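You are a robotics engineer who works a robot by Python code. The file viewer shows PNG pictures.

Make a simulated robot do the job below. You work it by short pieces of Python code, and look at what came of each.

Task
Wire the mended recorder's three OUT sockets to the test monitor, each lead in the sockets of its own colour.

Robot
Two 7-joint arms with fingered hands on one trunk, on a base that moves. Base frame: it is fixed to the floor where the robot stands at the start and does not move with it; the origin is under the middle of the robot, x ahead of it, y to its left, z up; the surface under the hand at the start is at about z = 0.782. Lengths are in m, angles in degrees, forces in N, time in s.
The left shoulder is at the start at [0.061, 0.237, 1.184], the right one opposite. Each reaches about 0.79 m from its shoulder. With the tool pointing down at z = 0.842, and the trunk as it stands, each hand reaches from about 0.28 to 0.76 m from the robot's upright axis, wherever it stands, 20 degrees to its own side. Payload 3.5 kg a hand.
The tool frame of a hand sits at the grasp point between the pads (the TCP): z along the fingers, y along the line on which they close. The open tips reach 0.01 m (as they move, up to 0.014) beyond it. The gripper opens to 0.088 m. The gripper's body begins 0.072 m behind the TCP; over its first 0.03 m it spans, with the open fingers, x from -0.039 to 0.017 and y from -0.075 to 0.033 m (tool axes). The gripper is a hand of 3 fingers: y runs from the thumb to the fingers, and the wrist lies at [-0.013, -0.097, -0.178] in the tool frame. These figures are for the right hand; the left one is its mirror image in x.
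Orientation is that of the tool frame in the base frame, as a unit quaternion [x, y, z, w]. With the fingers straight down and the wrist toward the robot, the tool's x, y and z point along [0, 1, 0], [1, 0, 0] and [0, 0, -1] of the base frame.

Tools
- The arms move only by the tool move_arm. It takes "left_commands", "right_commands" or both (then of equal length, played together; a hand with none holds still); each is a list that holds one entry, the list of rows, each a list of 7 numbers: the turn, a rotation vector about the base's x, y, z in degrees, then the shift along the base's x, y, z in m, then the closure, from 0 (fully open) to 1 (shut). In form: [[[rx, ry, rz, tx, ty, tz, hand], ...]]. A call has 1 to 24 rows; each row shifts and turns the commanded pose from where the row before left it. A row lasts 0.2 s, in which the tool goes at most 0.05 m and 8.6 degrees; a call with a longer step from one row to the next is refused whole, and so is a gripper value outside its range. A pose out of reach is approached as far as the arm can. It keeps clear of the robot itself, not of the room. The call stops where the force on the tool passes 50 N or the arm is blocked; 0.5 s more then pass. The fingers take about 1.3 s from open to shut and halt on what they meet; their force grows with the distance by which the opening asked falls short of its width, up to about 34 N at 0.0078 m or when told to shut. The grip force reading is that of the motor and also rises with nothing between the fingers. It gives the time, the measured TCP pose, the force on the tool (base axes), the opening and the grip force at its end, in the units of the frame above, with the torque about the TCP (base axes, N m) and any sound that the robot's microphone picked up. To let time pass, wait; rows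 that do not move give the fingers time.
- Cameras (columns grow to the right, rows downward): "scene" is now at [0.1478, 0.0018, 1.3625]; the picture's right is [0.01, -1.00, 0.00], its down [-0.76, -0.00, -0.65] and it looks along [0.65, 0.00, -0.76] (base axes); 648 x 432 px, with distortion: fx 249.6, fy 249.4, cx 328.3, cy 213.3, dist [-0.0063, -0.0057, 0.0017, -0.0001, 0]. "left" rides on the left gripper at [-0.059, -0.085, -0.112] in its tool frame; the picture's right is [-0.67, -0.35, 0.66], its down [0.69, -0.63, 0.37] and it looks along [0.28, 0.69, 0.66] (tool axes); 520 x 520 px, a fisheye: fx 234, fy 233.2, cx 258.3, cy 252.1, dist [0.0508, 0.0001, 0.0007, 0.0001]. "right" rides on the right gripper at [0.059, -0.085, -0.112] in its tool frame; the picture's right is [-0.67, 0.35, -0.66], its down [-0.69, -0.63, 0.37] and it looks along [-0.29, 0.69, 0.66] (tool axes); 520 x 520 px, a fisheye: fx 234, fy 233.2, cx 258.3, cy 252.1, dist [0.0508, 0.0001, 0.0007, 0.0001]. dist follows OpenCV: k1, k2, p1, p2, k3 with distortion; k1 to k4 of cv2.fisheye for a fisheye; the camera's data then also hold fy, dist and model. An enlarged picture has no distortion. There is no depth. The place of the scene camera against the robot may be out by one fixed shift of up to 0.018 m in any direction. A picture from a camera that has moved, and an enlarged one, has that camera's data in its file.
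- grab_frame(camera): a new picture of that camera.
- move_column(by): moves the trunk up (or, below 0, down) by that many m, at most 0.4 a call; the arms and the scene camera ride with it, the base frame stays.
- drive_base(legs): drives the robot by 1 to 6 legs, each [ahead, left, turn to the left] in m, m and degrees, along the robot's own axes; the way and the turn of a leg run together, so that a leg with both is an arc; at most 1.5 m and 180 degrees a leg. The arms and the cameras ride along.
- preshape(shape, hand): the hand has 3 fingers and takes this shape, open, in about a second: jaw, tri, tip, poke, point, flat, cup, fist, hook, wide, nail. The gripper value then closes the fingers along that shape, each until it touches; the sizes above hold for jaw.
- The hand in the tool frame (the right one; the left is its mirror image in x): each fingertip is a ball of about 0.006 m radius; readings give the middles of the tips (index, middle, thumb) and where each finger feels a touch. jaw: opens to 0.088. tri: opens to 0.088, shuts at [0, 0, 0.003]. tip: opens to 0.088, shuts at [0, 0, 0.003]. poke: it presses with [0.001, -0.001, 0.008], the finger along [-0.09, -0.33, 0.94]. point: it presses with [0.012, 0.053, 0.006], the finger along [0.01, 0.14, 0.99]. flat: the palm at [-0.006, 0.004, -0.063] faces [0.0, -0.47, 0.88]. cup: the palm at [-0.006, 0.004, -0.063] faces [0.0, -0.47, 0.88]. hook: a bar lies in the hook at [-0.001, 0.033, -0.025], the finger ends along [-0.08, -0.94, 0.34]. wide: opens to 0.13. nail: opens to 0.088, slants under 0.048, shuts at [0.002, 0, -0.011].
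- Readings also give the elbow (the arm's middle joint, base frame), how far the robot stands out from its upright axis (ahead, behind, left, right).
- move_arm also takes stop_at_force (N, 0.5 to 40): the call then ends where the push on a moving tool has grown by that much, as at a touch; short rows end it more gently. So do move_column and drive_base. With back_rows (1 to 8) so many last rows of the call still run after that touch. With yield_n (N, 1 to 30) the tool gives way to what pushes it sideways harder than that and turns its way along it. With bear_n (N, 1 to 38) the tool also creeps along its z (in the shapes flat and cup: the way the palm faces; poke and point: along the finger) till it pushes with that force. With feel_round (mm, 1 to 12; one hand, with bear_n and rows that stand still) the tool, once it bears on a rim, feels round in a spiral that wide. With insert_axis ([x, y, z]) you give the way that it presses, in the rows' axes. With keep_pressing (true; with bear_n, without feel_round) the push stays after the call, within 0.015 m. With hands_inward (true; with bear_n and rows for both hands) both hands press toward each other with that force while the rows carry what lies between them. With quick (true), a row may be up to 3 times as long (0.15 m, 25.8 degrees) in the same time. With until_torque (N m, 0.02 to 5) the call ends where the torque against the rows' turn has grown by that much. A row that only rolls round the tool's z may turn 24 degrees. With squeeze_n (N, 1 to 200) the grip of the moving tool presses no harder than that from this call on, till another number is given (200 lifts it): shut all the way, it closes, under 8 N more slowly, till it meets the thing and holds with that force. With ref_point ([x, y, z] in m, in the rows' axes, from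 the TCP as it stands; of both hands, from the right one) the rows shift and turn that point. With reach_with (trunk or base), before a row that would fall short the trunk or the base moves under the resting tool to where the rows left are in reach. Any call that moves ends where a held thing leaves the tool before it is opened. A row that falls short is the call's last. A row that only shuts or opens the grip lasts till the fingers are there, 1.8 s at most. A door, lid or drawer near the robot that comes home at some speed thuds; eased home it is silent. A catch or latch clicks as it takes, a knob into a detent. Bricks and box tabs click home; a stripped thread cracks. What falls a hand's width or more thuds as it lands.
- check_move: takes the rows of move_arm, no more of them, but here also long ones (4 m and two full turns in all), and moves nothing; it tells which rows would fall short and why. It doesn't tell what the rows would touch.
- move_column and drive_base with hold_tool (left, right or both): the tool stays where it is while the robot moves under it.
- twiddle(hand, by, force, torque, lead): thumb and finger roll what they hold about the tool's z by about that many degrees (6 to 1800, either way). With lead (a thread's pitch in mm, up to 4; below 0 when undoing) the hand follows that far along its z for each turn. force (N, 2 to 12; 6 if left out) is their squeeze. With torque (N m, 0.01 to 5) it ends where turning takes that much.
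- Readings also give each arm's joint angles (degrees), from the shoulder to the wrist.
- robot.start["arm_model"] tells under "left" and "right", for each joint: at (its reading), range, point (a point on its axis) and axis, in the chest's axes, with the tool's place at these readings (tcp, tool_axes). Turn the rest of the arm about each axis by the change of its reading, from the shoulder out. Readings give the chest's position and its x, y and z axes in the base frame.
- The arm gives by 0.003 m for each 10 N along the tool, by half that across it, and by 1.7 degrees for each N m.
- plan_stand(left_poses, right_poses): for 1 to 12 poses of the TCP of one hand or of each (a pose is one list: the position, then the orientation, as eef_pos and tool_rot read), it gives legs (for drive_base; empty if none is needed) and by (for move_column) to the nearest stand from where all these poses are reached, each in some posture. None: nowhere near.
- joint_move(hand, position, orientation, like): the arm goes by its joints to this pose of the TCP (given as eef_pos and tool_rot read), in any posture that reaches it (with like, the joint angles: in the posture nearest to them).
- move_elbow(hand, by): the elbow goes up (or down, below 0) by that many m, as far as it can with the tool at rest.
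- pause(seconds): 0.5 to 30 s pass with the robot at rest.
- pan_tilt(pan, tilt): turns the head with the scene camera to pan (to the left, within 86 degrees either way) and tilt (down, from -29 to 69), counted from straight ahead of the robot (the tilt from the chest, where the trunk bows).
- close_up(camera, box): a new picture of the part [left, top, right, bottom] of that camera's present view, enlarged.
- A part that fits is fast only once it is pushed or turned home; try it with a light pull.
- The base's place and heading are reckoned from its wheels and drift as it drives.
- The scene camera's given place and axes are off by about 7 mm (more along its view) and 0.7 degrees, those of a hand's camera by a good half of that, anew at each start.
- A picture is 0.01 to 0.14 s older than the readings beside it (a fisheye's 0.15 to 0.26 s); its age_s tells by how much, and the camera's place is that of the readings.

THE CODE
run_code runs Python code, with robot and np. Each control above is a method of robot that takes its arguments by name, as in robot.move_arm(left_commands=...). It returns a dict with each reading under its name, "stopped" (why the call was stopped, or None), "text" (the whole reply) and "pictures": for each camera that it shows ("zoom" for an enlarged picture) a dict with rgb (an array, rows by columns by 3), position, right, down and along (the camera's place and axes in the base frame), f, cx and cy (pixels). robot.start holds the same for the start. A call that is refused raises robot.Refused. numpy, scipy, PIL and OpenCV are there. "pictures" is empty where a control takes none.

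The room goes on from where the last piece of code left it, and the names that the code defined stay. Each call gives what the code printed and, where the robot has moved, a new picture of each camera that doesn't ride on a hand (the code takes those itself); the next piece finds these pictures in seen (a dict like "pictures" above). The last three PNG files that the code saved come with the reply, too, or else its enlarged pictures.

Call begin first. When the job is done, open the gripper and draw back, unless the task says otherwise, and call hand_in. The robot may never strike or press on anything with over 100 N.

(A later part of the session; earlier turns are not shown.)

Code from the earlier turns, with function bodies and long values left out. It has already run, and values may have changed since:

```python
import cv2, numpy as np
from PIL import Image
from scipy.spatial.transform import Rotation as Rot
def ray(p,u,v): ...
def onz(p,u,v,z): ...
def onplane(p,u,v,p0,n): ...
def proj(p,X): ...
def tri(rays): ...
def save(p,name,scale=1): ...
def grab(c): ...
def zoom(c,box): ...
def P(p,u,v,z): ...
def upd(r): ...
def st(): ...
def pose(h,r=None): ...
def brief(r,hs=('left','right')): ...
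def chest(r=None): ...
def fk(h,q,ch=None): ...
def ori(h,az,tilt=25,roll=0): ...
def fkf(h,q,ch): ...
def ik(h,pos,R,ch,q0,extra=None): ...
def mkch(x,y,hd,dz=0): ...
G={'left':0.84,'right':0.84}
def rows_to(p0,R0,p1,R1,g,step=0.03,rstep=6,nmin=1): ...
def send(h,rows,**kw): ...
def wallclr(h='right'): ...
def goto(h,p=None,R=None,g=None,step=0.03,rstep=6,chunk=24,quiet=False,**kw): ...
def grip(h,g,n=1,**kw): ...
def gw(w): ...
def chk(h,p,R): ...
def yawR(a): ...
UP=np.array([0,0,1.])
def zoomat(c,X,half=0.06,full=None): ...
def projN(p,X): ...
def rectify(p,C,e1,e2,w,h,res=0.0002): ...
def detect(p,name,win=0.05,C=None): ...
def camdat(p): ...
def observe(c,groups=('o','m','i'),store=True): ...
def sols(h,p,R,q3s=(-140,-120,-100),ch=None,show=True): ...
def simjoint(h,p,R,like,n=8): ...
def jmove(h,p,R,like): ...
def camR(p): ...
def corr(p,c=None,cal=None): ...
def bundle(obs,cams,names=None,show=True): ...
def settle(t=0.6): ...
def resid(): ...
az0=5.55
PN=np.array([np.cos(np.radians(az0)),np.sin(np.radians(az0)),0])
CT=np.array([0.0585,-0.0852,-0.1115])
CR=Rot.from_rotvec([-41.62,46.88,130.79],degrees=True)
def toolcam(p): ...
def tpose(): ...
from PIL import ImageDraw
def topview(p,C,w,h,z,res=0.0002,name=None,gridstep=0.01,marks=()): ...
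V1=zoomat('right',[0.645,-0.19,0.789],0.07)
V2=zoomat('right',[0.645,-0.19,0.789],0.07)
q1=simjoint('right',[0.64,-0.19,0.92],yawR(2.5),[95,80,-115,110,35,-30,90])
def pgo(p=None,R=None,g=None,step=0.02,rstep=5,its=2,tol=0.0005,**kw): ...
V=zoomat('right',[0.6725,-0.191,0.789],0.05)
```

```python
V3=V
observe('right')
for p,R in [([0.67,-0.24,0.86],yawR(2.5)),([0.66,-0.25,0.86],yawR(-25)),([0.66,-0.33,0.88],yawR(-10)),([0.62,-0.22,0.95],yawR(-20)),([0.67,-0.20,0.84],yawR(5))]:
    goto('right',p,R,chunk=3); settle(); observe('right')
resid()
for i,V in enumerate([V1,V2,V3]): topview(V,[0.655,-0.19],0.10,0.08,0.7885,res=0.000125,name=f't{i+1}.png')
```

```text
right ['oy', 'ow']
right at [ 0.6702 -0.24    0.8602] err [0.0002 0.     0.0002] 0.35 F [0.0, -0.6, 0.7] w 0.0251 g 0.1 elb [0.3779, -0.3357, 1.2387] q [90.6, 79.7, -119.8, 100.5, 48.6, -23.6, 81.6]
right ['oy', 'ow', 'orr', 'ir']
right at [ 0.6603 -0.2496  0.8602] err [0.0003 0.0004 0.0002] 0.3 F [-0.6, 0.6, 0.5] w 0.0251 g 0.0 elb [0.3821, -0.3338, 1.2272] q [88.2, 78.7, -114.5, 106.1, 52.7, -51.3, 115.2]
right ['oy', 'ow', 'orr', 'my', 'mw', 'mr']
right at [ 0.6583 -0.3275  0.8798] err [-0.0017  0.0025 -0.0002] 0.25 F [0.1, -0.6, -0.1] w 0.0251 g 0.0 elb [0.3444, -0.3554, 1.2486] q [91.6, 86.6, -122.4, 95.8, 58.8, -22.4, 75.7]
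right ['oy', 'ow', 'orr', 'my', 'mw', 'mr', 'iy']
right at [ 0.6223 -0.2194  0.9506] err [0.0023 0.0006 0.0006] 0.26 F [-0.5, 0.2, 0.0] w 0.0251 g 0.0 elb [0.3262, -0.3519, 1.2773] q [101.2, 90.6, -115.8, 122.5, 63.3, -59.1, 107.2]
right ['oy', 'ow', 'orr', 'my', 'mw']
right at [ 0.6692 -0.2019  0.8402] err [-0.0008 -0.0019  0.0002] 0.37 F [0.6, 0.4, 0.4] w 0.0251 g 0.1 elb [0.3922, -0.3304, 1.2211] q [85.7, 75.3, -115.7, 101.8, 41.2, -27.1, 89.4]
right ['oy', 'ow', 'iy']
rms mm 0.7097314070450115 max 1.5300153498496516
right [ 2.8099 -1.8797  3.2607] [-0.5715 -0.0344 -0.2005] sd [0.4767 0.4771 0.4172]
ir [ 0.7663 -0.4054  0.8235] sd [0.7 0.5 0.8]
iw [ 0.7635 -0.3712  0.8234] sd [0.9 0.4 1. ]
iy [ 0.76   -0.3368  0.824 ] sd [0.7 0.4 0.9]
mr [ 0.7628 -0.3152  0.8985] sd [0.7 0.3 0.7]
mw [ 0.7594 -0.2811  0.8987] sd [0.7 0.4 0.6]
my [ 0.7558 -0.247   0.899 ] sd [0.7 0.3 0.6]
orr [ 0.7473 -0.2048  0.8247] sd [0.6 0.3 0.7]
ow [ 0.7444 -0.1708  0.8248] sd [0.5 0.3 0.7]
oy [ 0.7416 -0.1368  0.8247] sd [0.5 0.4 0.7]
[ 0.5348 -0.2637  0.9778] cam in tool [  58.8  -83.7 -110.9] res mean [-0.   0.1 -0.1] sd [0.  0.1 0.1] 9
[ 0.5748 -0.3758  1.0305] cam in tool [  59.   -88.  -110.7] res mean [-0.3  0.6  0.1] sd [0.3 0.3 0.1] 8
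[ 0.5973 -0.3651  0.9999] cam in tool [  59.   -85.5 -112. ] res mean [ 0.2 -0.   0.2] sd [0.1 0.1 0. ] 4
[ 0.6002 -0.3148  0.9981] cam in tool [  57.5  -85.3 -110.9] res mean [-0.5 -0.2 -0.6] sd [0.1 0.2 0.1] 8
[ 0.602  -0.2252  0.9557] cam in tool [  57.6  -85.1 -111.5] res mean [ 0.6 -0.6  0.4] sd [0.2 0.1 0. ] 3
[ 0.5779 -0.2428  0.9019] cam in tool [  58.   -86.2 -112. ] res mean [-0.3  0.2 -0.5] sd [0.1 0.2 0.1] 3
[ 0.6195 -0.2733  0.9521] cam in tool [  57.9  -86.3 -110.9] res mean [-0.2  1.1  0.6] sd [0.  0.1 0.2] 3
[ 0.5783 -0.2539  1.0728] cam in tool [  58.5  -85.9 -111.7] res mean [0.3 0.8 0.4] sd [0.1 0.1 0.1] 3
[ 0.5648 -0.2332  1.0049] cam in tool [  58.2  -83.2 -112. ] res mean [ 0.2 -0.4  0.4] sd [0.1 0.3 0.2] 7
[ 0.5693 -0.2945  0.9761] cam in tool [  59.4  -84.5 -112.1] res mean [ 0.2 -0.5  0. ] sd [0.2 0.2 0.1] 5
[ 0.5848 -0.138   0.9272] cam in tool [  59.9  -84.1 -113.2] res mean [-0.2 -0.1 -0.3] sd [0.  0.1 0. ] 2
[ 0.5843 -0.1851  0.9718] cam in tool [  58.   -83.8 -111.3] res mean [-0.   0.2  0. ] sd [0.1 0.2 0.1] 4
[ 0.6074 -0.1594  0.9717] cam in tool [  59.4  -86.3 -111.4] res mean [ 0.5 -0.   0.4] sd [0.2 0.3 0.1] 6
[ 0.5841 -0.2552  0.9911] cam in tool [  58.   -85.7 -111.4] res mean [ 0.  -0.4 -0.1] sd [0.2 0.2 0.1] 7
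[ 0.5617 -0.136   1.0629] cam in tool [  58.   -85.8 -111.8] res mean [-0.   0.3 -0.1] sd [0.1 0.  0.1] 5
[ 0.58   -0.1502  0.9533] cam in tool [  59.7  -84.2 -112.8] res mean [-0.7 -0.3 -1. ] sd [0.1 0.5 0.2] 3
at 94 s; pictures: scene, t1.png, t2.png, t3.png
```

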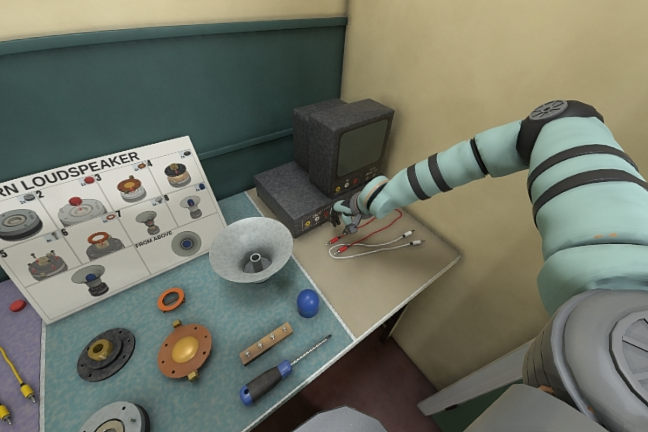

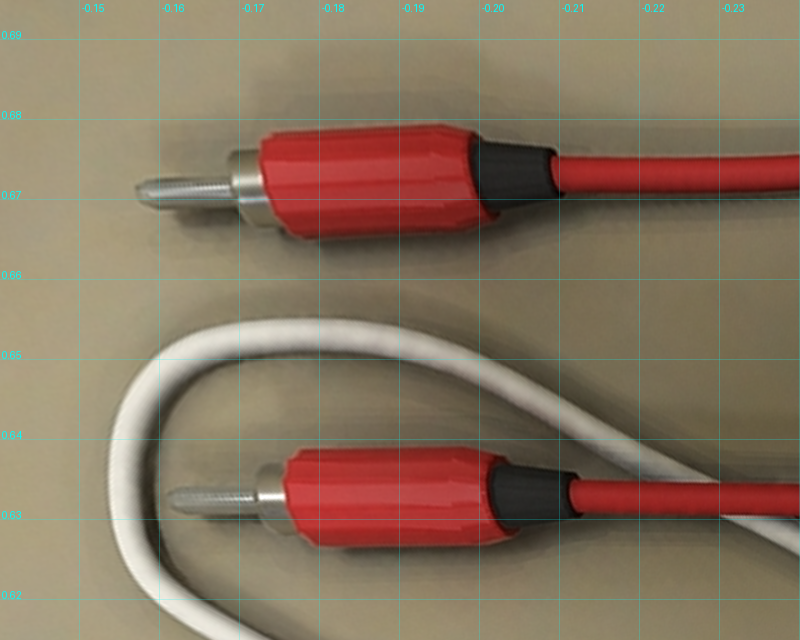

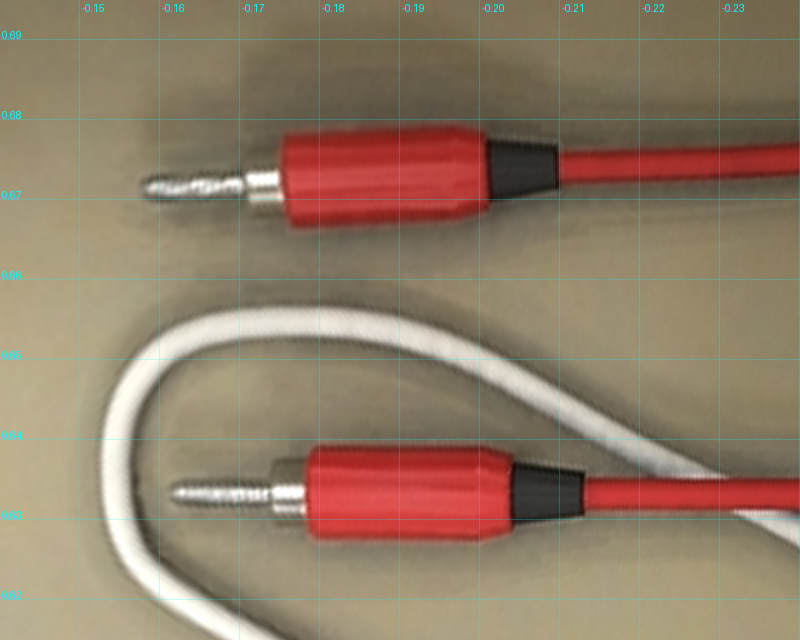

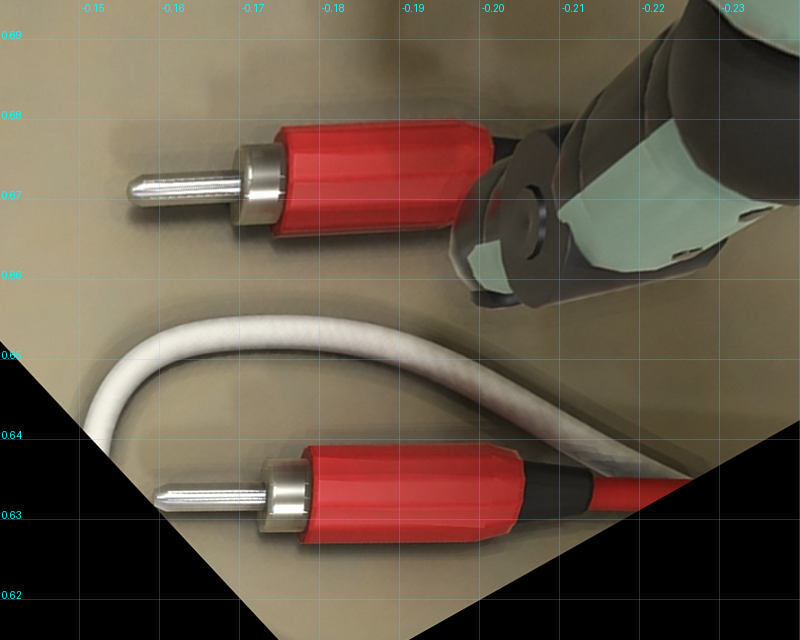

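```python
pgo([0.6733,-0.185,0.808],yawR(2.5),g=gw(0.018))
r=pgo([0.6733,-0.185,0.7930],yawR(2.5),step=0.004,its=1,stop_at_force=3)
print(r['text'])
V=zoomat('right',[0.6725,-0.188,0.789],0.04);save(V,'t2.png',1.5)
```

```text
at [ 0.6746 -0.1859  0.807 ] err mm [ 1.3 -0.9 -1. ] 0.2 F [-0.13, 0.42, -0.08] w 0.0183 g 0.1 elb [0.4076, -0.3181, 1.1907] q [80.1, 70.5, -111.7, 99.2, 36.3, -32.1, 98.3]
STOPPED stopped in row 4 (right hand): the force on the tool changed by as much as was asked; the commanded pose now lies on the row's line, as far along as the tool got
at [ 0.6712 -0.1853  0.7947] err mm [-2.1 -0.3  1.7] 0.52 F [0.6, -0.5, 1.88] w 0.0181 g 0.1 elb [0.4069, -0.3188, 1.1783] q [77.7, 69.5, -110.5, 97.8, 34.2, -31.5, 98.8]
clock: 100.0
left_eef_pos: [0.5789, 0.4124, 1.1491]
left_tool_rot: [0.722, 0.692, -0.001, 0.001]
left_wrist_force: [0.3, -0.6, 0.7]
left_mean force: [-0.04, -0.17, -0.34]
left_moment: [-0.03, 0.0, 0.05]
left_width: 0.0134
left_grip_force: 0.2
left_shape: jaw
left_fingertips: [[-0.0054, 0.0132, 0.0028], [0.0091, 0.0131, 0.0035], [0.0003, -0.0139, 0.0035]]
left_joint angles: [66.1, 96.0, -28.2, 133.5, 117.5, -100.5, 90.7]
left_elbow: [0.3328, 0.6666, 1.2556]
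right_eef_pos: [0.6709, -0.1839, 0.7948]
right_tool_rot: [0.689, 0.724, 0.0, 0.0]
right_wrist_force: [0.4, -1.3, 2.3]
right_mean force: [0.6, -0.5, 1.88]
right_moment: [0.0, 0.01, 0.02]
right_width: 0.0181
right_grip_force: 0.1
right_shape: jaw
right_fingertips: [[0.0059, 0.0155, 0.0037], [-0.0084, 0.0148, 0.0029], [0.0006, -0.0149, 0.0024]]
right_joint angles: [77.7, 69.5, -110.5, 97.8, 34.2, -31.5, 98.8]
right_elbow: [0.4069, -0.3188, 1.1783]
trunk travel left (down, up): [-0.254, 0.201]
robot x, y, heading: [0.166, 0.1574, -2.2]
stands out: [0.568, 0.247, 0.584, 0.54]
chest position: [0.1718, 0.1557, 1.177]
chest axes: [[0.993, -0.0425, -0.1103], [0.0428, 0.9991, 0.0], [0.1102, -0.0047, 0.9939]]
head pan, tilt: [-29.9, 40.0]
at 100 s; pictures: scene, t2.png
```

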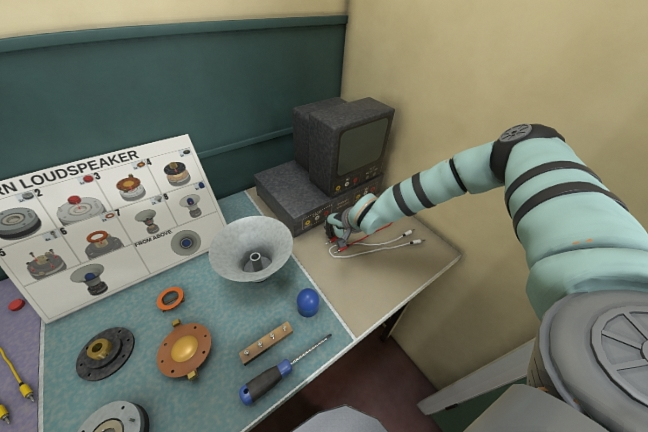

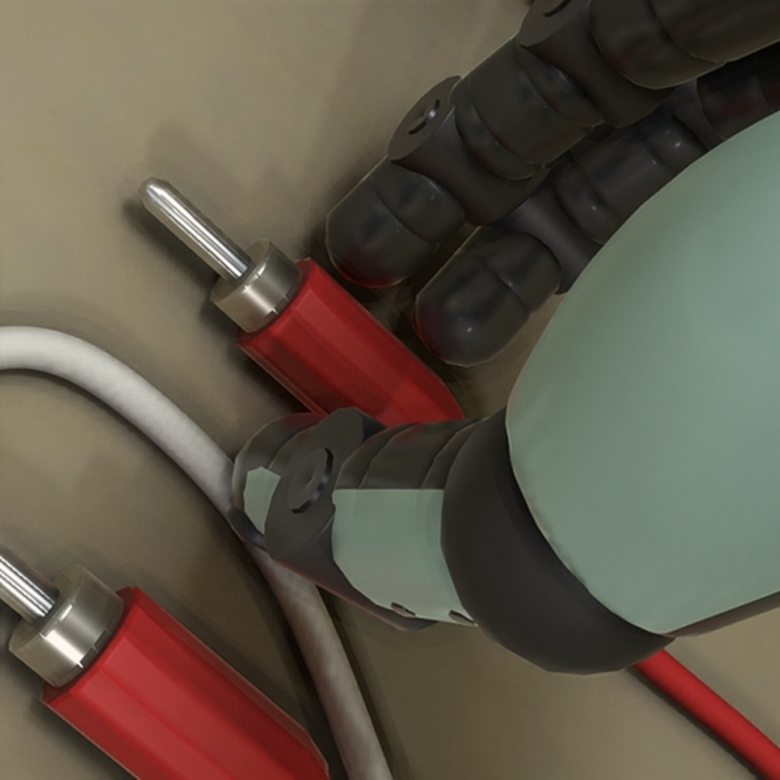

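```python
def info(r=None,h='right'):
    r=r or st();print('\n'.join(l for l in r['text'].split('\n') if (l.startswith(h) and 'shape' not in l and 'allow' not in l) or not any(l.startswith(s) for s in ('left','right','trunk','robot x','stands','chest','head','at ','clock'))))
send('right',[[0,0,0,0.0018,0,0,gw(0.0145)],[0,0,0,0,0,-0.0015,gw(0.0145)]],stop_at_force=4);info()
r=grip('right',1.0,squeeze_n=8);info()
settle();V=zoomat('right',[0.6725,-0.188,0.789],0.04);save(V,'t1.png',1.5)
send('right',[[0,0,0,0,0,0.005,1]]*3);settle();info()
V=zoomat('right',tpose()[0],0.04);save(V,'t2.png',1.5)
```

```text
right_eef_pos: [0.6723, -0.1846, 0.7956]
right_tool_rot: [0.689, 0.724, 0.0, 0.0]
right_wrist_force: [-0.9, -0.4, 3.0]
right_moment: [-0.02, 0.01, 0.0]
right_width: 0.0116
right_grip_force: 4.9
right_fingertips: [[0.0053, 0.0098, 0.0035], [-0.0087, 0.0119, 0.0032], [-0.0005, -0.0069, 0.001]]
right_touch: [[0.0039, 0.0064, 0.0045], [-0.0103, 0.0074, 0.0051], [0.0005, -0.0036, 0.0033]]
right_joint angles: [77.8, 69.2, -110.5, 97.5, 34.5, -31.4, 98.6]
right_elbow: [0.4088, -0.3198, 1.1819]
stopped in row 2 (right hand): the force on the tool changed by as much as was asked; the commanded pose now lies on the row's line, as far along as the tool got
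right_eef_pos: [0.6743, -0.1853, 0.794]
right_tool_rot: [0.689, 0.724, 0.0, 0.0]
right_wrist_force: [-1.3, -0.1, -0.7]
right_mean force: [-0.14, 0.13, 0.32]
right_moment: [-0.01, 0.0, 0.02]
right_width: 0.0094
right_grip_force: 6.4
right_fingertips: [[0.0046, 0.0121, 0.0041], [-0.0084, 0.0072, 0.0039], [0.0001, -0.0145, 0.0027]]
right_touch: [-, [-0.0093, 0.0022, 0.0043], [-0.001, -0.0084, 0.004]]
right_joint angles: [77.8, 69.1, -110.5, 97.3, 34.5, -31.3, 98.6]
right_elbow: [0.4112, -0.3166, 1.1756]
right_eef_pos: [0.6734, -0.1859, 0.8089]
right_tool_rot: [0.689, 0.724, 0.0, 0.0]
right_wrist_force: [-0.2, 0.9, -0.3]
right_mean force: [0.22, 0.17, -0.14]
right_moment: [0.01, 0.02, 0.01]
right_width: 0.0002
right_grip_force: 8.1
right_fingertips: [[0.0052, 0.0044, 0.0028], [-0.0088, 0.0015, 0.0031], [-0.0002, -0.0034, 0.0021]]
right_joint angles: [80.2, 70.7, -111.4, 99.3, 37.0, -31.7, 97.0]
right_elbow: [0.4072, -0.3183, 1.1905]
at 105 s; pictures: scene, t1.png, t2.png
```

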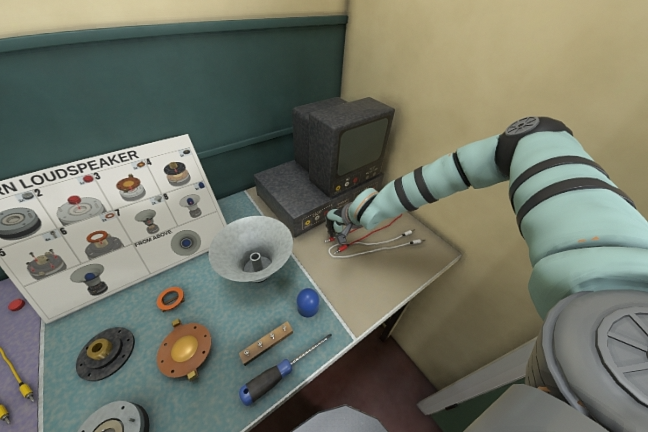

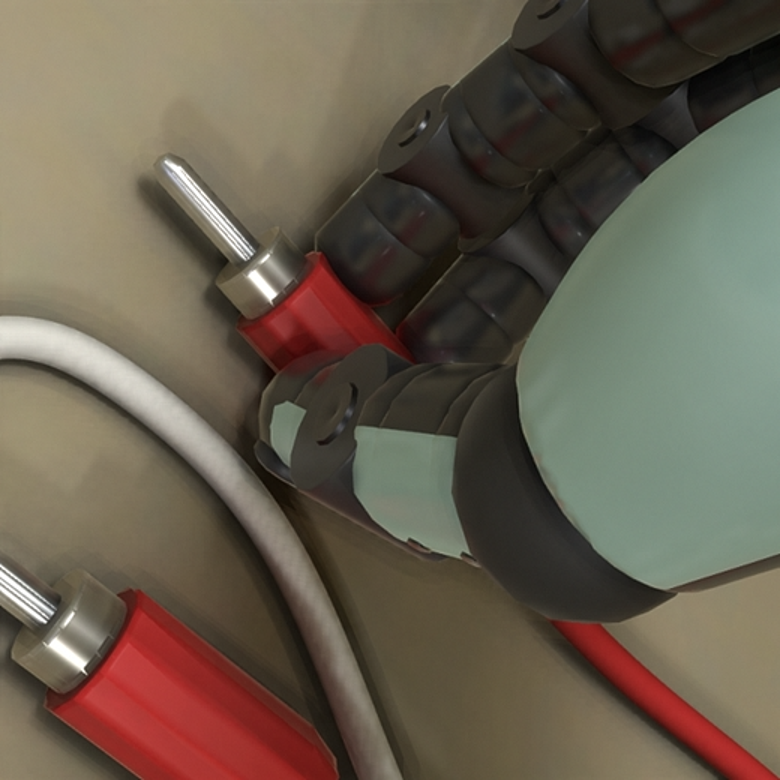

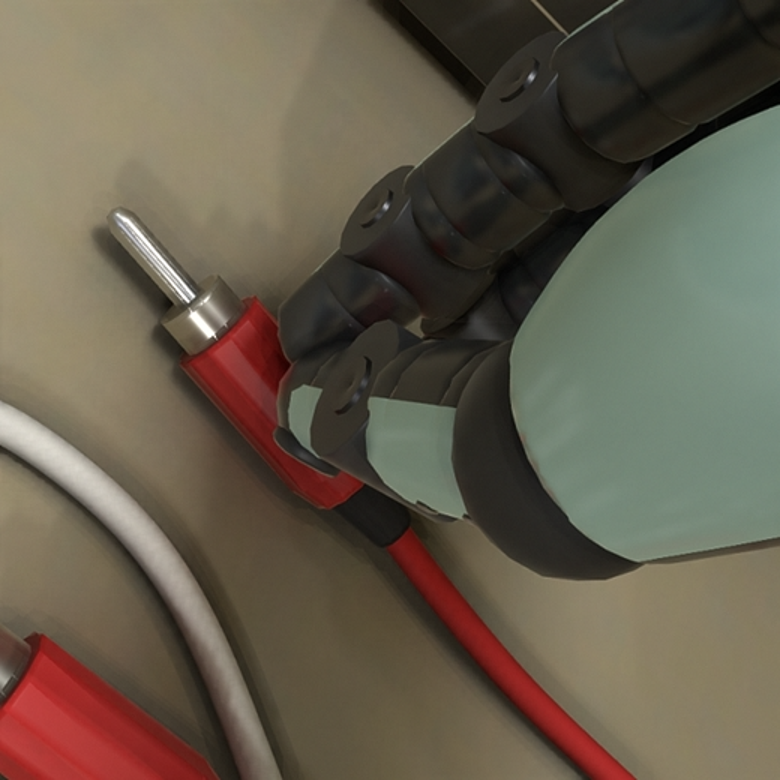

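```python
goto('right',[0.66,-0.19,0.87],yawR(2.5),g=gw(0.02))
Zs=[]
for shp in ('tip','nail'):
    r=upd(robot.preshape(shape=shp,hand='right'));G['right']=0;print(shp,r['right_fingertips'],r['right_width'])
    for w in (0.04,0.022,0.012,0.0):
        r=grip('right',gw(w));settle();print(w,st()['right_fingertips'],st()['right_width'])
        if w==0.012:
            V=zoomat('right',tpose()[0]+[0,0,0.01],0.04);Zs.append(V);save(V,f't{len(Zs)}.png',1.5)
            if shp=='nail':
                V=zoomat('scene',tpose()[0]+[0,0,0.01],0.06);save(V,'t3.png',1.5)
```

```text
right at [ 0.6607 -0.1895  0.8699] err [ 0.0007  0.0005 -0.0001] 0.13 F [-0.2, 0.8, 1.0] w 0.0192 g 0.1 elb [0.3834, -0.3329, 1.2367] q [89.7, 78.7, -114.6, 108.7, 47.0, -35.0, 90.8]
tip [[0.0011, 0.0489, 0.0019], [-0.0088, -0.0032, -0.037], [0.0001, -0.0488, 0.0021]] 0.0805
0.04 [[0.0002, 0.0264, 0.0029], [-0.008, -0.0034, -0.0381], [0.0019, -0.0268, 0.0031]] 0.0394
0.022 [[0.0, 0.016, 0.0042], [-0.0081, -0.0028, -0.0405], [0.0005, -0.0176, 0.0033]] 0.0208
0.012 [[0.0017, 0.0122, 0.0028], [-0.0085, -0.0023, -0.0382], [-0.0002, -0.0131, 0.0027]] 0.0125
0.0 [[0.0019, 0.004, 0.0034], [-0.0066, -0.0034, -0.0452], [0.0002, -0.0026, 0.0023]] 0.0
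nail [[-0.0004, 0.0439, 0.0031], [-0.0078, -0.0043, -0.0417], [0.0001, -0.0466, 0.0013]] 0.0795
0.04 [[0.0008, 0.0267, -0.0098], [-0.0074, -0.003, -0.0388], [0.0007, -0.0266, -0.0105]] 0.0398
0.022 [[0.0025, 0.0177, -0.0112], [-0.0067, -0.0024, -0.0393], [0.0019, -0.0176, -0.0113]] 0.022
0.012 [[0.0019, 0.012, -0.0092], [-0.0071, -0.0031, -0.0393], [0.001, -0.0127, -0.0114]] 0.0114
0.0 [[0.0075, 0.0017, -0.0107], [-0.0071, -0.0027, -0.0451], [0.0016, -0.0057, -0.0118]] 0.0
at 123 s; pictures: scene, t1.png, t2.png, t3.png
```

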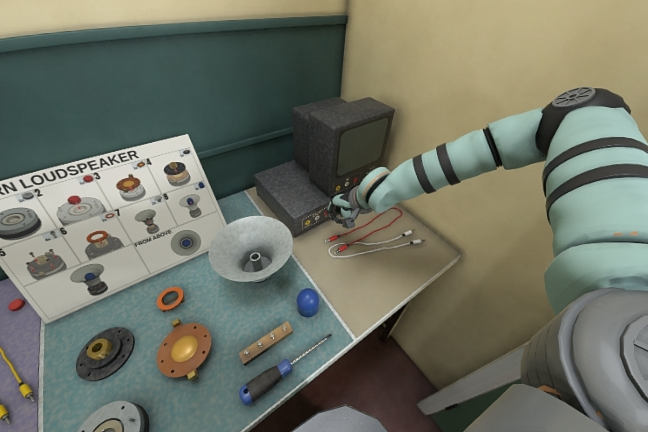

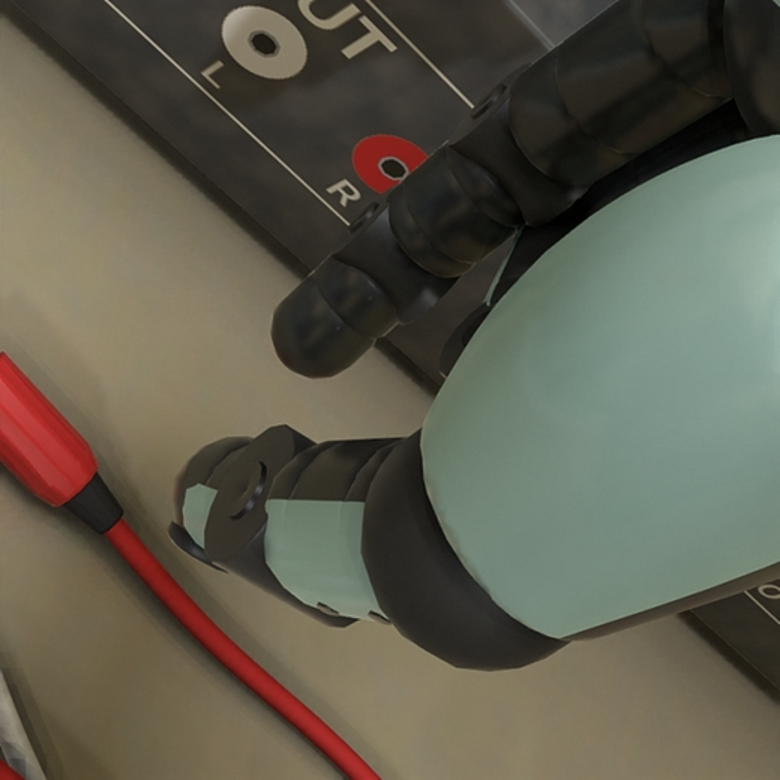

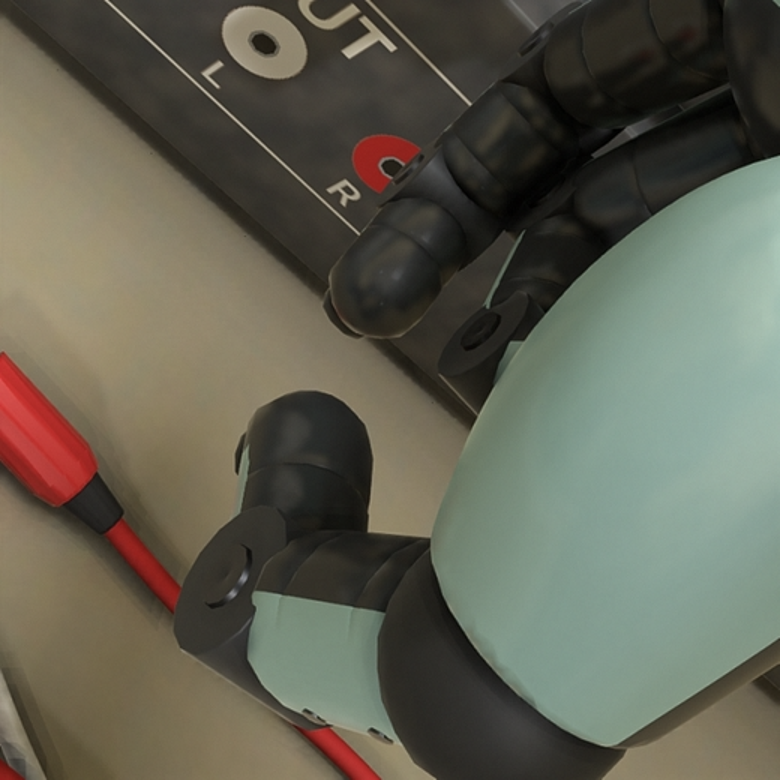

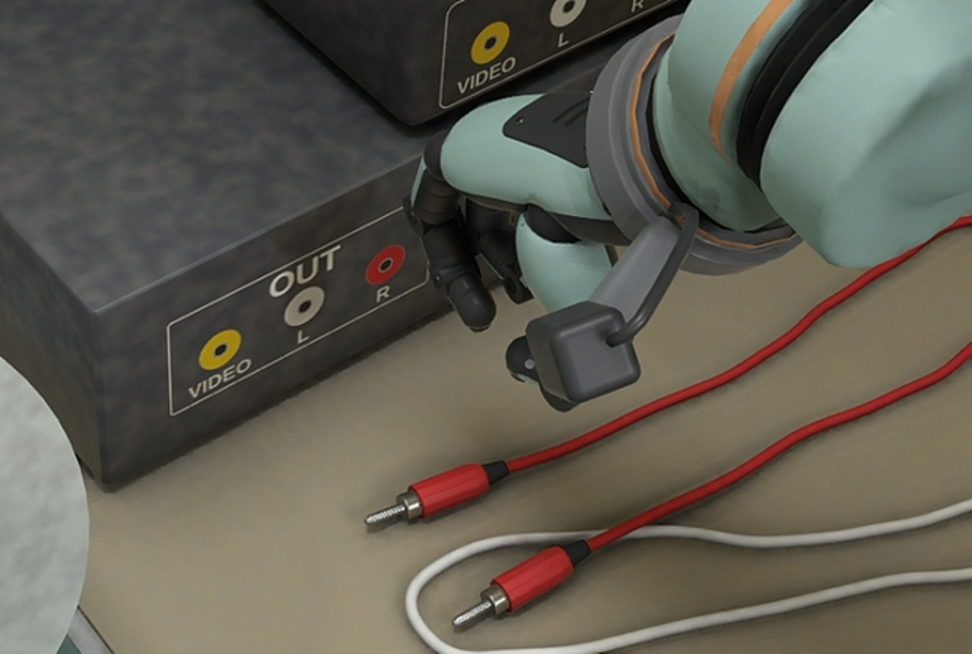

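```python
def oriA(az,tilt=40,roll=0):
    p=np.array([np.cos(np.radians(az)),np.sin(np.radians(az)),0]);d=np.array([0,0,-1.]);t=np.radians(tilt)
    z=p*np.sin(t)+d*np.cos(t); x=p*np.cos(t)-d*np.sin(t)
    return Rot.from_rotvec(p*np.radians(roll))*Rot.from_matrix(np.array([x,np.cross(z,x),z]).T)
for nm,p,R in [('pick',[.6725,-.188,.789],oriA(92,40)),('mid',[.67,-.19,.83],oriA(50,40,15)),('recR r20',[.73,-.205,.825],oriA(5.5,40,20)),('recR r40',[.73,-.205,.825],oriA(5.5,40,40)),('monR r20',[.745,-.315,.9],oriA(5.5,40,20)),('monR r40',[.745,-.315,.9],oriA(5.5,40,40))]:
    print(nm,'cam',(p+R.apply(CT)).round(3),'wrist',(p+R.apply([-.013,-.097,-.178])).round(3));sols('right',p,R,q3s=(-125,-105))
r=upd(robot.preshape(shape='tip',hand='right'));G['right']=0
grip('right',gw(0.022));settle()
V=zoomat('right',[0.6725,-0.188,0.789],0.05);topview(V,[0.655,-0.19],0.10,0.08,0.788,res=0.000125,name='t1.png')
```

```text
pick cam [ 0.588 -0.218  0.912] wrist [ 0.58  -0.316  0.917]
     [  75   65 -125   73   45   36   81] elb [ 0.417 -0.311  1.154]
     [  75   65 -125   73 -117  -36  -80] elb [ 0.417 -0.311  1.154]
     [  64   68 -105   74   23   28   98] elb [ 0.39  -0.328  1.132]
     [  64   68 -105   74 -143  -28  -68] elb [ 0.39  -0.328  1.132]
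mid cam [ 0.614 -0.178  0.971] wrist [ 0.544 -0.246  0.979]
     [  76   77 -111  101   16  -21  170] elb [ 0.375 -0.343  1.19 ]
     [  88   73 -130  101  162   22   10] elb [ 0.402 -0.323  1.216]
     [  65   79  -96  101 -162   23  -40] elb [ 0.357 -0.353  1.169]
recR r20 cam [ 0.7  -0.17  0.97] wrist [ 0.602 -0.17   0.978]
     [  90   59 -125   93 -157   51    3] elb [ 0.455 -0.274  1.202]
     [  90   59 -125   93   49  -51 -150] elb [ 0.455 -0.274  1.202]
     [  77   64 -105   94 -161   59  -12] elb [ 0.429 -0.302  1.166]
     [  77   64 -105   94   51  -59 -161] elb [ 0.429 -0.302  1.166]
recR r40 cam [ 0.705 -0.221  0.974] wrist [ 0.607 -0.225  0.985]
     [  89   65 -125   89 -138   23    5] elb [ 0.436 -0.295  1.205]
     [  89   65 -125   89   53  -23 -163] elb [ 0.436 -0.295  1.205]
     [  76   69 -105   89 -135   32  -13] elb [ 0.411 -0.318  1.173]
     [  82   67 -115   89   57  -28 -170] elb [ 0.422 -0.308  1.189]
monR r20 cam [ 0.715 -0.28   1.045] wrist [ 0.617 -0.28   1.053]
     [  95   74 -125   88 -137   37  -20] elb [ 0.403 -0.318  1.242]
     [  82   77 -105   88 -140   45  -32] elb [ 0.384 -0.336  1.213]
     [  80   78 -101   88   64  -46  170] elb [ 0.381 -0.339  1.207]
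monR r40 cam [ 0.72  -0.331  1.049] wrist [ 0.622 -0.335  1.06 ]
     [  93   75 -125   78  -77   21  -63] elb [ 0.396 -0.325  1.237]
     [  93   75 -125   78  114  -21  128] elb [ 0.396 -0.325  1.237]
     [  81   79 -105   79  -92   30  -61] elb [ 0.378 -0.34   1.211]
     [  81   79 -105   79  104  -30  134] elb [ 0.378 -0.34   1.211]
at 127 s; pictures: scene, t1.png
```

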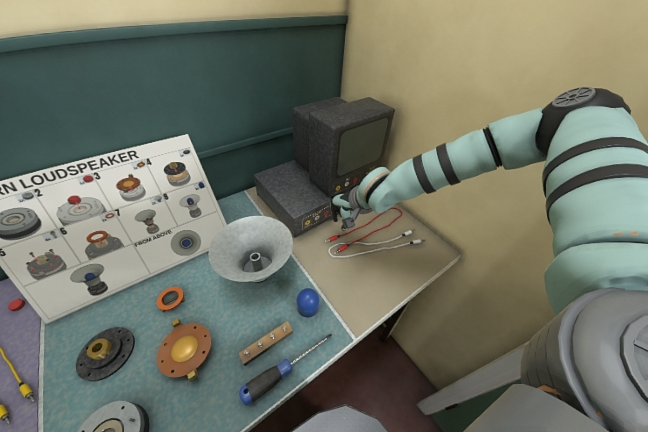

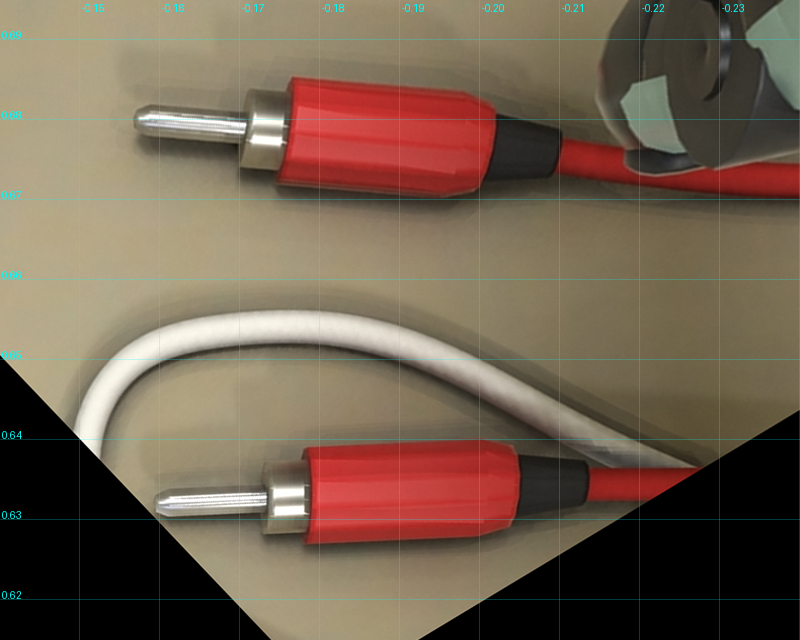

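```python
goto('right',[0.62,-0.13,1.00],yawR(10),chunk=3)
q1=simjoint('right',[0.61,-0.11,1.0],oriA(86,35),[100,85,-115,116,-135,-25,-70],n=12)
```

```text
right at [ 0.619  -0.1317  0.9991] err [-0.001  -0.0017 -0.0009] 0.28 F [-0.7, 1.0, 0.2] w 0.0211 g 0.0 elb [0.3337, -0.3421, 1.3017] q [111.8, 88.7, -116.8, 126.4, 72.9, -46.2, 75.5]
target [ 117.   93. -134.  125. -135.   10.  -83.] 0.0 0.0
 tcp [ 0.619 -0.131  1.001] cam [ 0.524 -0.088  1.113] wr [ 0.525 -0.162  1.179] elb [ 0.337 -0.34   1.301]
 tcp [ 0.649 -0.146  1.017] cam [ 0.52  -0.115  1.091] wr [ 0.524 -0.166  1.176] elb [ 0.334 -0.341  1.301]
 tcp [ 0.675 -0.153  1.038] cam [ 0.527 -0.149  1.076] wr [ 0.523 -0.171  1.172] elb [ 0.332 -0.342  1.301]
 tcp [ 0.693 -0.149  1.063] cam [ 0.545 -0.183  1.073] wr [ 0.521 -0.176  1.168] elb [ 0.33  -0.343  1.301]
 tcp [ 0.702 -0.136  1.086] cam [ 0.569 -0.21   1.084] wr [ 0.52  -0.181  1.165] elb [ 0.327 -0.344  1.301]
 tcp [ 0.7   -0.116  1.102] cam [ 0.592 -0.224  1.108] wr [ 0.518 -0.186  1.161] elb [ 0.325 -0.345  1.301]
 tcp [ 0.688 -0.094  1.108] cam [ 0.608 -0.22   1.137] wr [ 0.516 -0.191  1.157] elb [ 0.323 -0.346  1.301]
 tcp [ 0.669 -0.075  1.101] cam [ 0.612 -0.202  1.164] wr [ 0.514 -0.196  1.153] elb [ 0.32  -0.347  1.301]
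 tcp [ 0.647 -0.065  1.083] cam [ 0.602 -0.174  1.179] wr [ 0.512 -0.201  1.149] elb [ 0.318 -0.348  1.301]
 tcp [ 0.627 -0.067  1.056] cam [ 0.58  -0.145  1.178] wr [ 0.51  -0.206  1.146] elb [ 0.315 -0.349  1.301]
 tcp [ 0.614 -0.082  1.026] cam [ 0.552 -0.124  1.159] wr [ 0.508 -0.211  1.142] elb [ 0.313 -0.35   1.301]
 tcp [ 0.61 -0.11  1.  ] cam [ 0.524 -0.12   1.126] wr [ 0.505 -0.216  1.138] elb [ 0.31  -0.351  1.3  ]
at 129 s; pictures: scene
```

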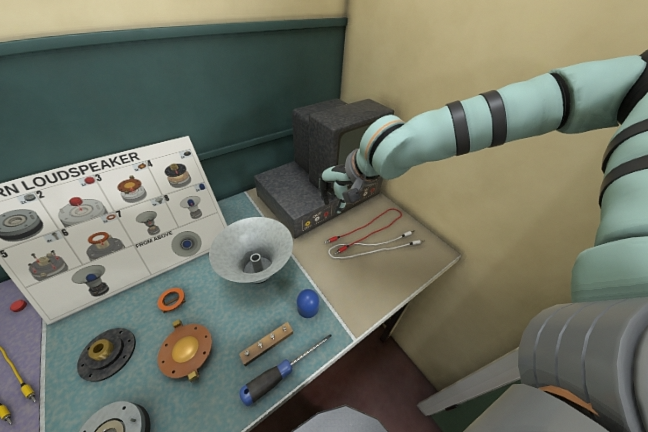

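```python
jmove('right',[0.61,-0.11,1.0],oriA(86,35),q1)
q1=simjoint('right',[0.675,-0.188,0.87],oriA(86,38),[80,72,-120,85,-125,-30,-75],n=6)
jmove('right',[0.675,-0.188,0.87],oriA(86,38),q1)
settle()
b=grab('right');save(b,'r.png',1.5)
V=zoomat('right',[0.6775,-0.188,0.789],0.05);topview(V,[0.665,-0.19],0.10,0.08,0.788,res=0.000125,name='t1.png')
```

```text
t 133.0 stopped None
right [0.6092, -0.1103, 1.0008] [0.698, 0.65, 0.22, -0.204] F [0.2, 0.3, -0.3] M [0.0, 0.0, 0.0] w 0.0215 g 0.0 elb [0.3052, -0.3551, 1.2959] q [114.6, 94.8, -130.8, 125.4, -129.1, 11.8, -89.5]
target [  84.   77. -121.   91. -127.  -17.  -80.] 0.0 0.0
 tcp [ 0.606 -0.112  1.   ] cam [ 0.52  -0.122  1.126] wr [ 0.501 -0.217  1.138] elb [ 0.302 -0.355  1.293]
 tcp [ 0.628 -0.13   0.978] cam [ 0.541 -0.14   1.103] wr [ 0.522 -0.235  1.115] elb [ 0.321 -0.352  1.284]
 tcp [ 0.646 -0.147  0.954] cam [ 0.559 -0.157  1.079] wr [ 0.539 -0.253  1.09 ] elb [ 0.338 -0.348  1.272]
 tcp [ 0.66  -0.162  0.928] cam [ 0.573 -0.174  1.053] wr [ 0.553 -0.27   1.063] elb [ 0.354 -0.345  1.256]
 tcp [ 0.67  -0.176  0.9  ] cam [ 0.583 -0.19   1.024] wr [ 0.563 -0.286  1.033] elb [ 0.368 -0.342  1.237]
 tcp [ 0.675 -0.188  0.87 ] cam [ 0.589 -0.204  0.995] wr [ 0.57  -0.301  1.002] elb [ 0.379 -0.338  1.214]
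t 134.5 stopped None
right [0.6748, -0.1875, 0.8693] [0.691, 0.646, 0.236, -0.222] F [0.3, -0.3, 0.5] M [-0.01, 0.04, 0.01] w 0.0215 g 0.0 elb [0.3769, -0.3398, 1.2154] q [82.9, 78.3, -119.1, 91.4, -129.2, -16.8, -79.3]
at 135 s; pictures: scene, r.png, t1.png
```

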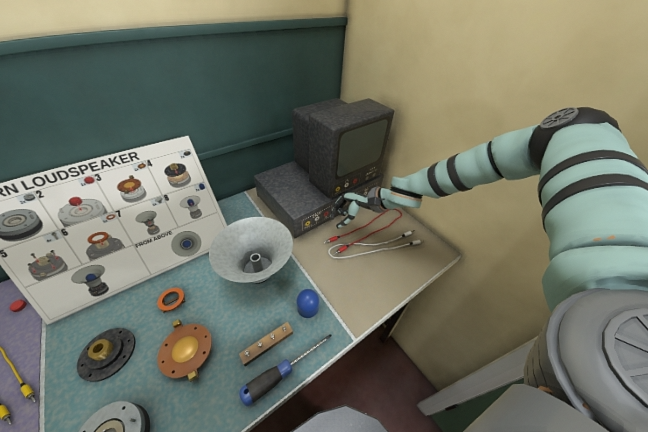

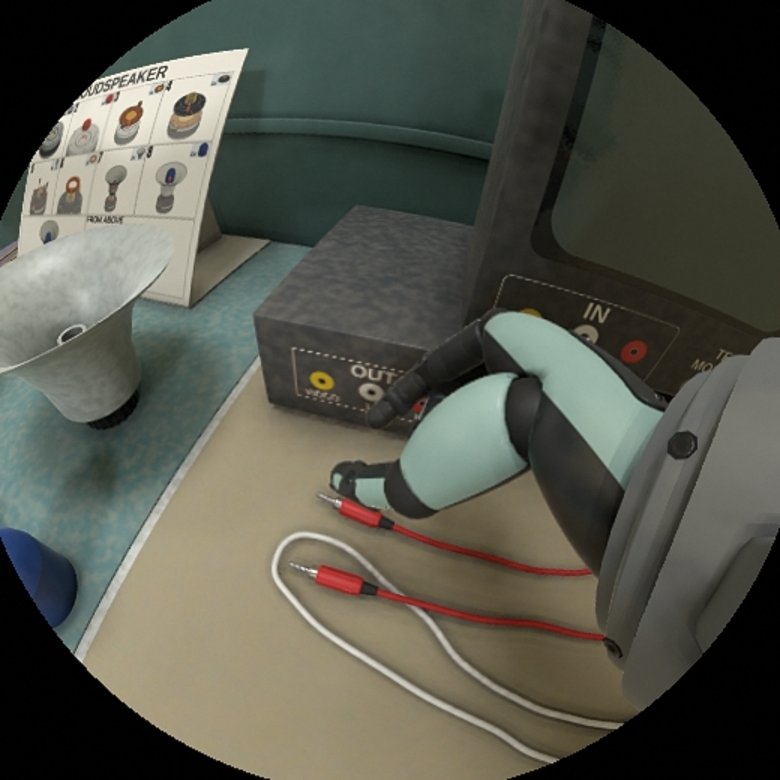

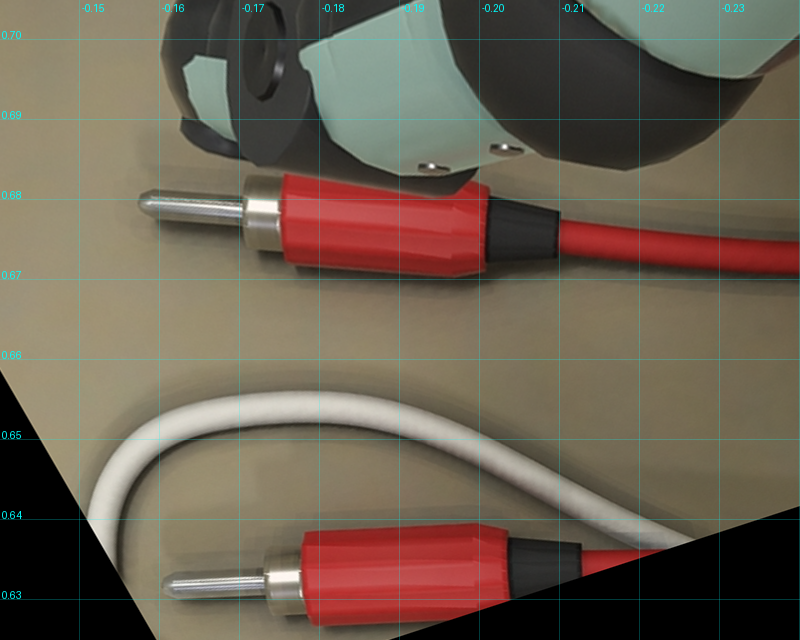

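```python
TIPC=np.array([0.001,0,0.003])
Rg=oriA(86,40);gp=np.array([0.6773,-0.1855,0.788])
pgo(gp+[0,0,0.02]-Rg.apply(TIPC),Rg,g=gw(0.021))
pgo(gp+[0,0,0.006]-Rg.apply(TIPC),Rg,its=1,step=0.005)
r=send('right',[[0,0,0,0,0,-0.001,G['right']]]*10,stop_at_force=2.5);settle();info()
tp,tR=tpose();print('tip centre',tp+tR.apply(TIPC))
V=zoomat('right',gp,0.04);save(V,'t1.png',1.5)
V=zoomat('scene',gp,0.05);save(V,'t2.png',1.5)
```

```text
at [ 0.677  -0.1868  0.8092] err mm [-0.1  1.4 -0.5] 0.39 F [-0.02, -0.22, 0.08] w 0.0215 g 0.1 elb [0.389, -0.3329, 1.1593] q [69.7, 71.3, -111.2, 81.4, -123.9, -22.4, -83.5]
at [ 0.6761 -0.1887  0.7959] err mm [-1.  -0.5  0.2] 0.33 F [-0.11, 0.01, -0.26] w 0.0215 g 0.0 elb [0.3889, -0.329, 1.1496] q [67.8, 69.9, -110.3, 79.3, -123.4, -22.8, -84.7]
right_eef_pos: [0.676, -0.1881, 0.7939]
right_tool_rot: [0.688, 0.641, 0.249, -0.231]
right_wrist_force: [0.6, 1.6, 0.0]
right_mean force: [-0.59, 0.76, 0.64]
right_moment: [-0.07, -0.02, 0.0]
right_width: 0.0226
right_grip_force: 0.2
right_fingertips: [[0.0014, 0.0176, 0.0043], [-0.0081, -0.0032, -0.0396], [0.0003, -0.0173, 0.0015]]
right_joint angles: [67.5, 69.6, -110.2, 79.0, -123.3, -22.9, -84.7]
right_elbow: [0.3892, -0.3289, 1.1495]
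tip centre [ 0.6765 -0.1852  0.7921]
at 142 s; pictures: scene, t1.png, t2.png
```

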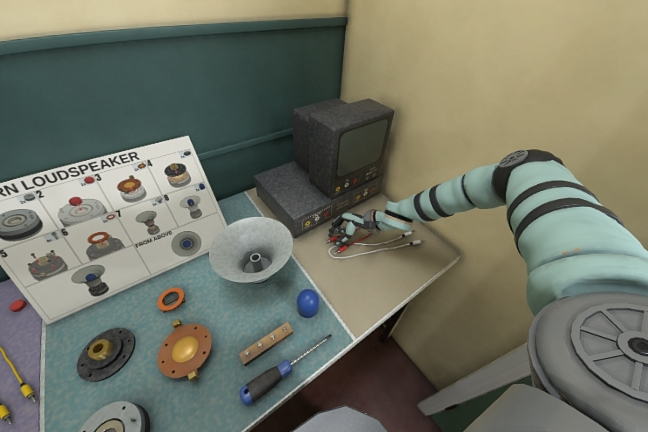

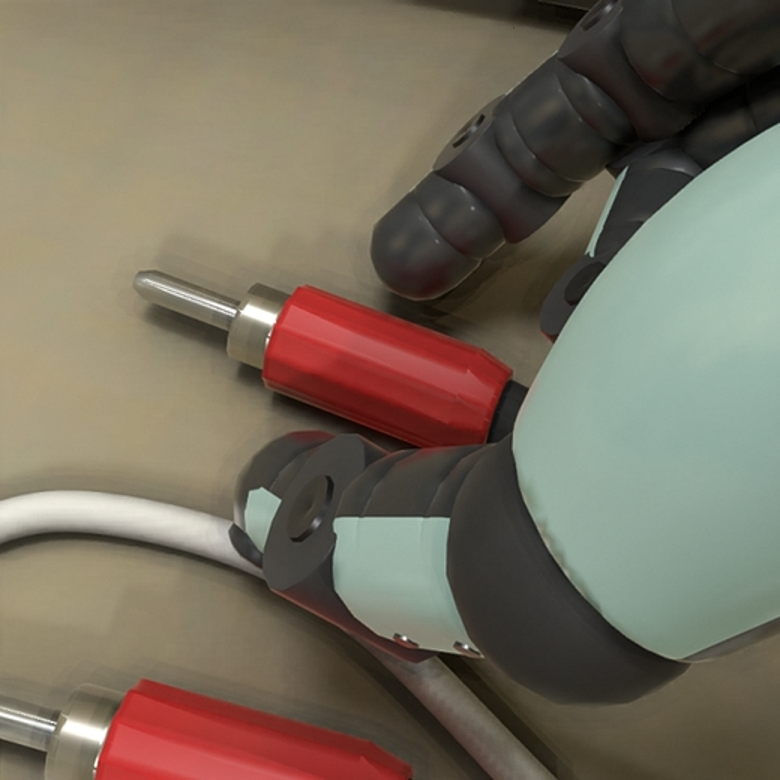

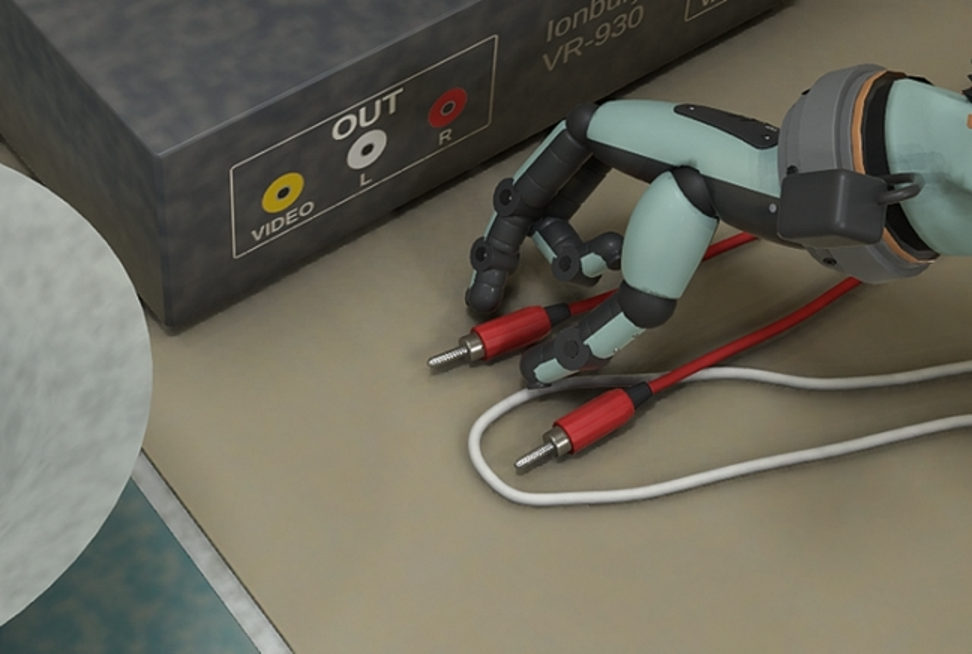

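```python
r=send('right',[[0,0,0,0,0,-0.001,G['right']]]*4,stop_at_force=5);print(r['stopped']);settle(1.5);info()
tp,tR=tpose();print('tip centre',tp+tR.apply(TIPC))
V=zoomat('right',gp,0.04);save(V,'t1.png',1.5)
V=zoomat('scene',gp+[0,-0.01,0.01],0.04);save(V,'t2.png',1.5)
```

```text
stopped in row 4 (right hand): the force on the tool changed by as much as was asked; the commanded pose now lies on the row's line, as far along as the tool got
right_eef_pos: [0.6761, -0.1885, 0.794]
right_tool_rot: [0.689, 0.641, 0.248, -0.232]
right_wrist_force: [0.0, -1.2, 3.6]
right_mean force: [-0.04, -0.64, 2.48]
right_moment: [-0.03, 0.02, 0.02]
right_width: 0.0202
right_grip_force: 0.0
right_fingertips: [[0.0014, 0.0176, 0.0043], [-0.0081, -0.0032, -0.0396], [-0.0007, -0.0169, 0.0033]]
right_joint angles: [67.7, 69.5, -110.4, 78.9, -123.5, -23.0, -84.4]
right_elbow: [0.3892, -0.3289, 1.1495]
tip centre [ 0.6766 -0.1857  0.7921]
at 145 s; pictures: scene, t1.png, t2.png
```

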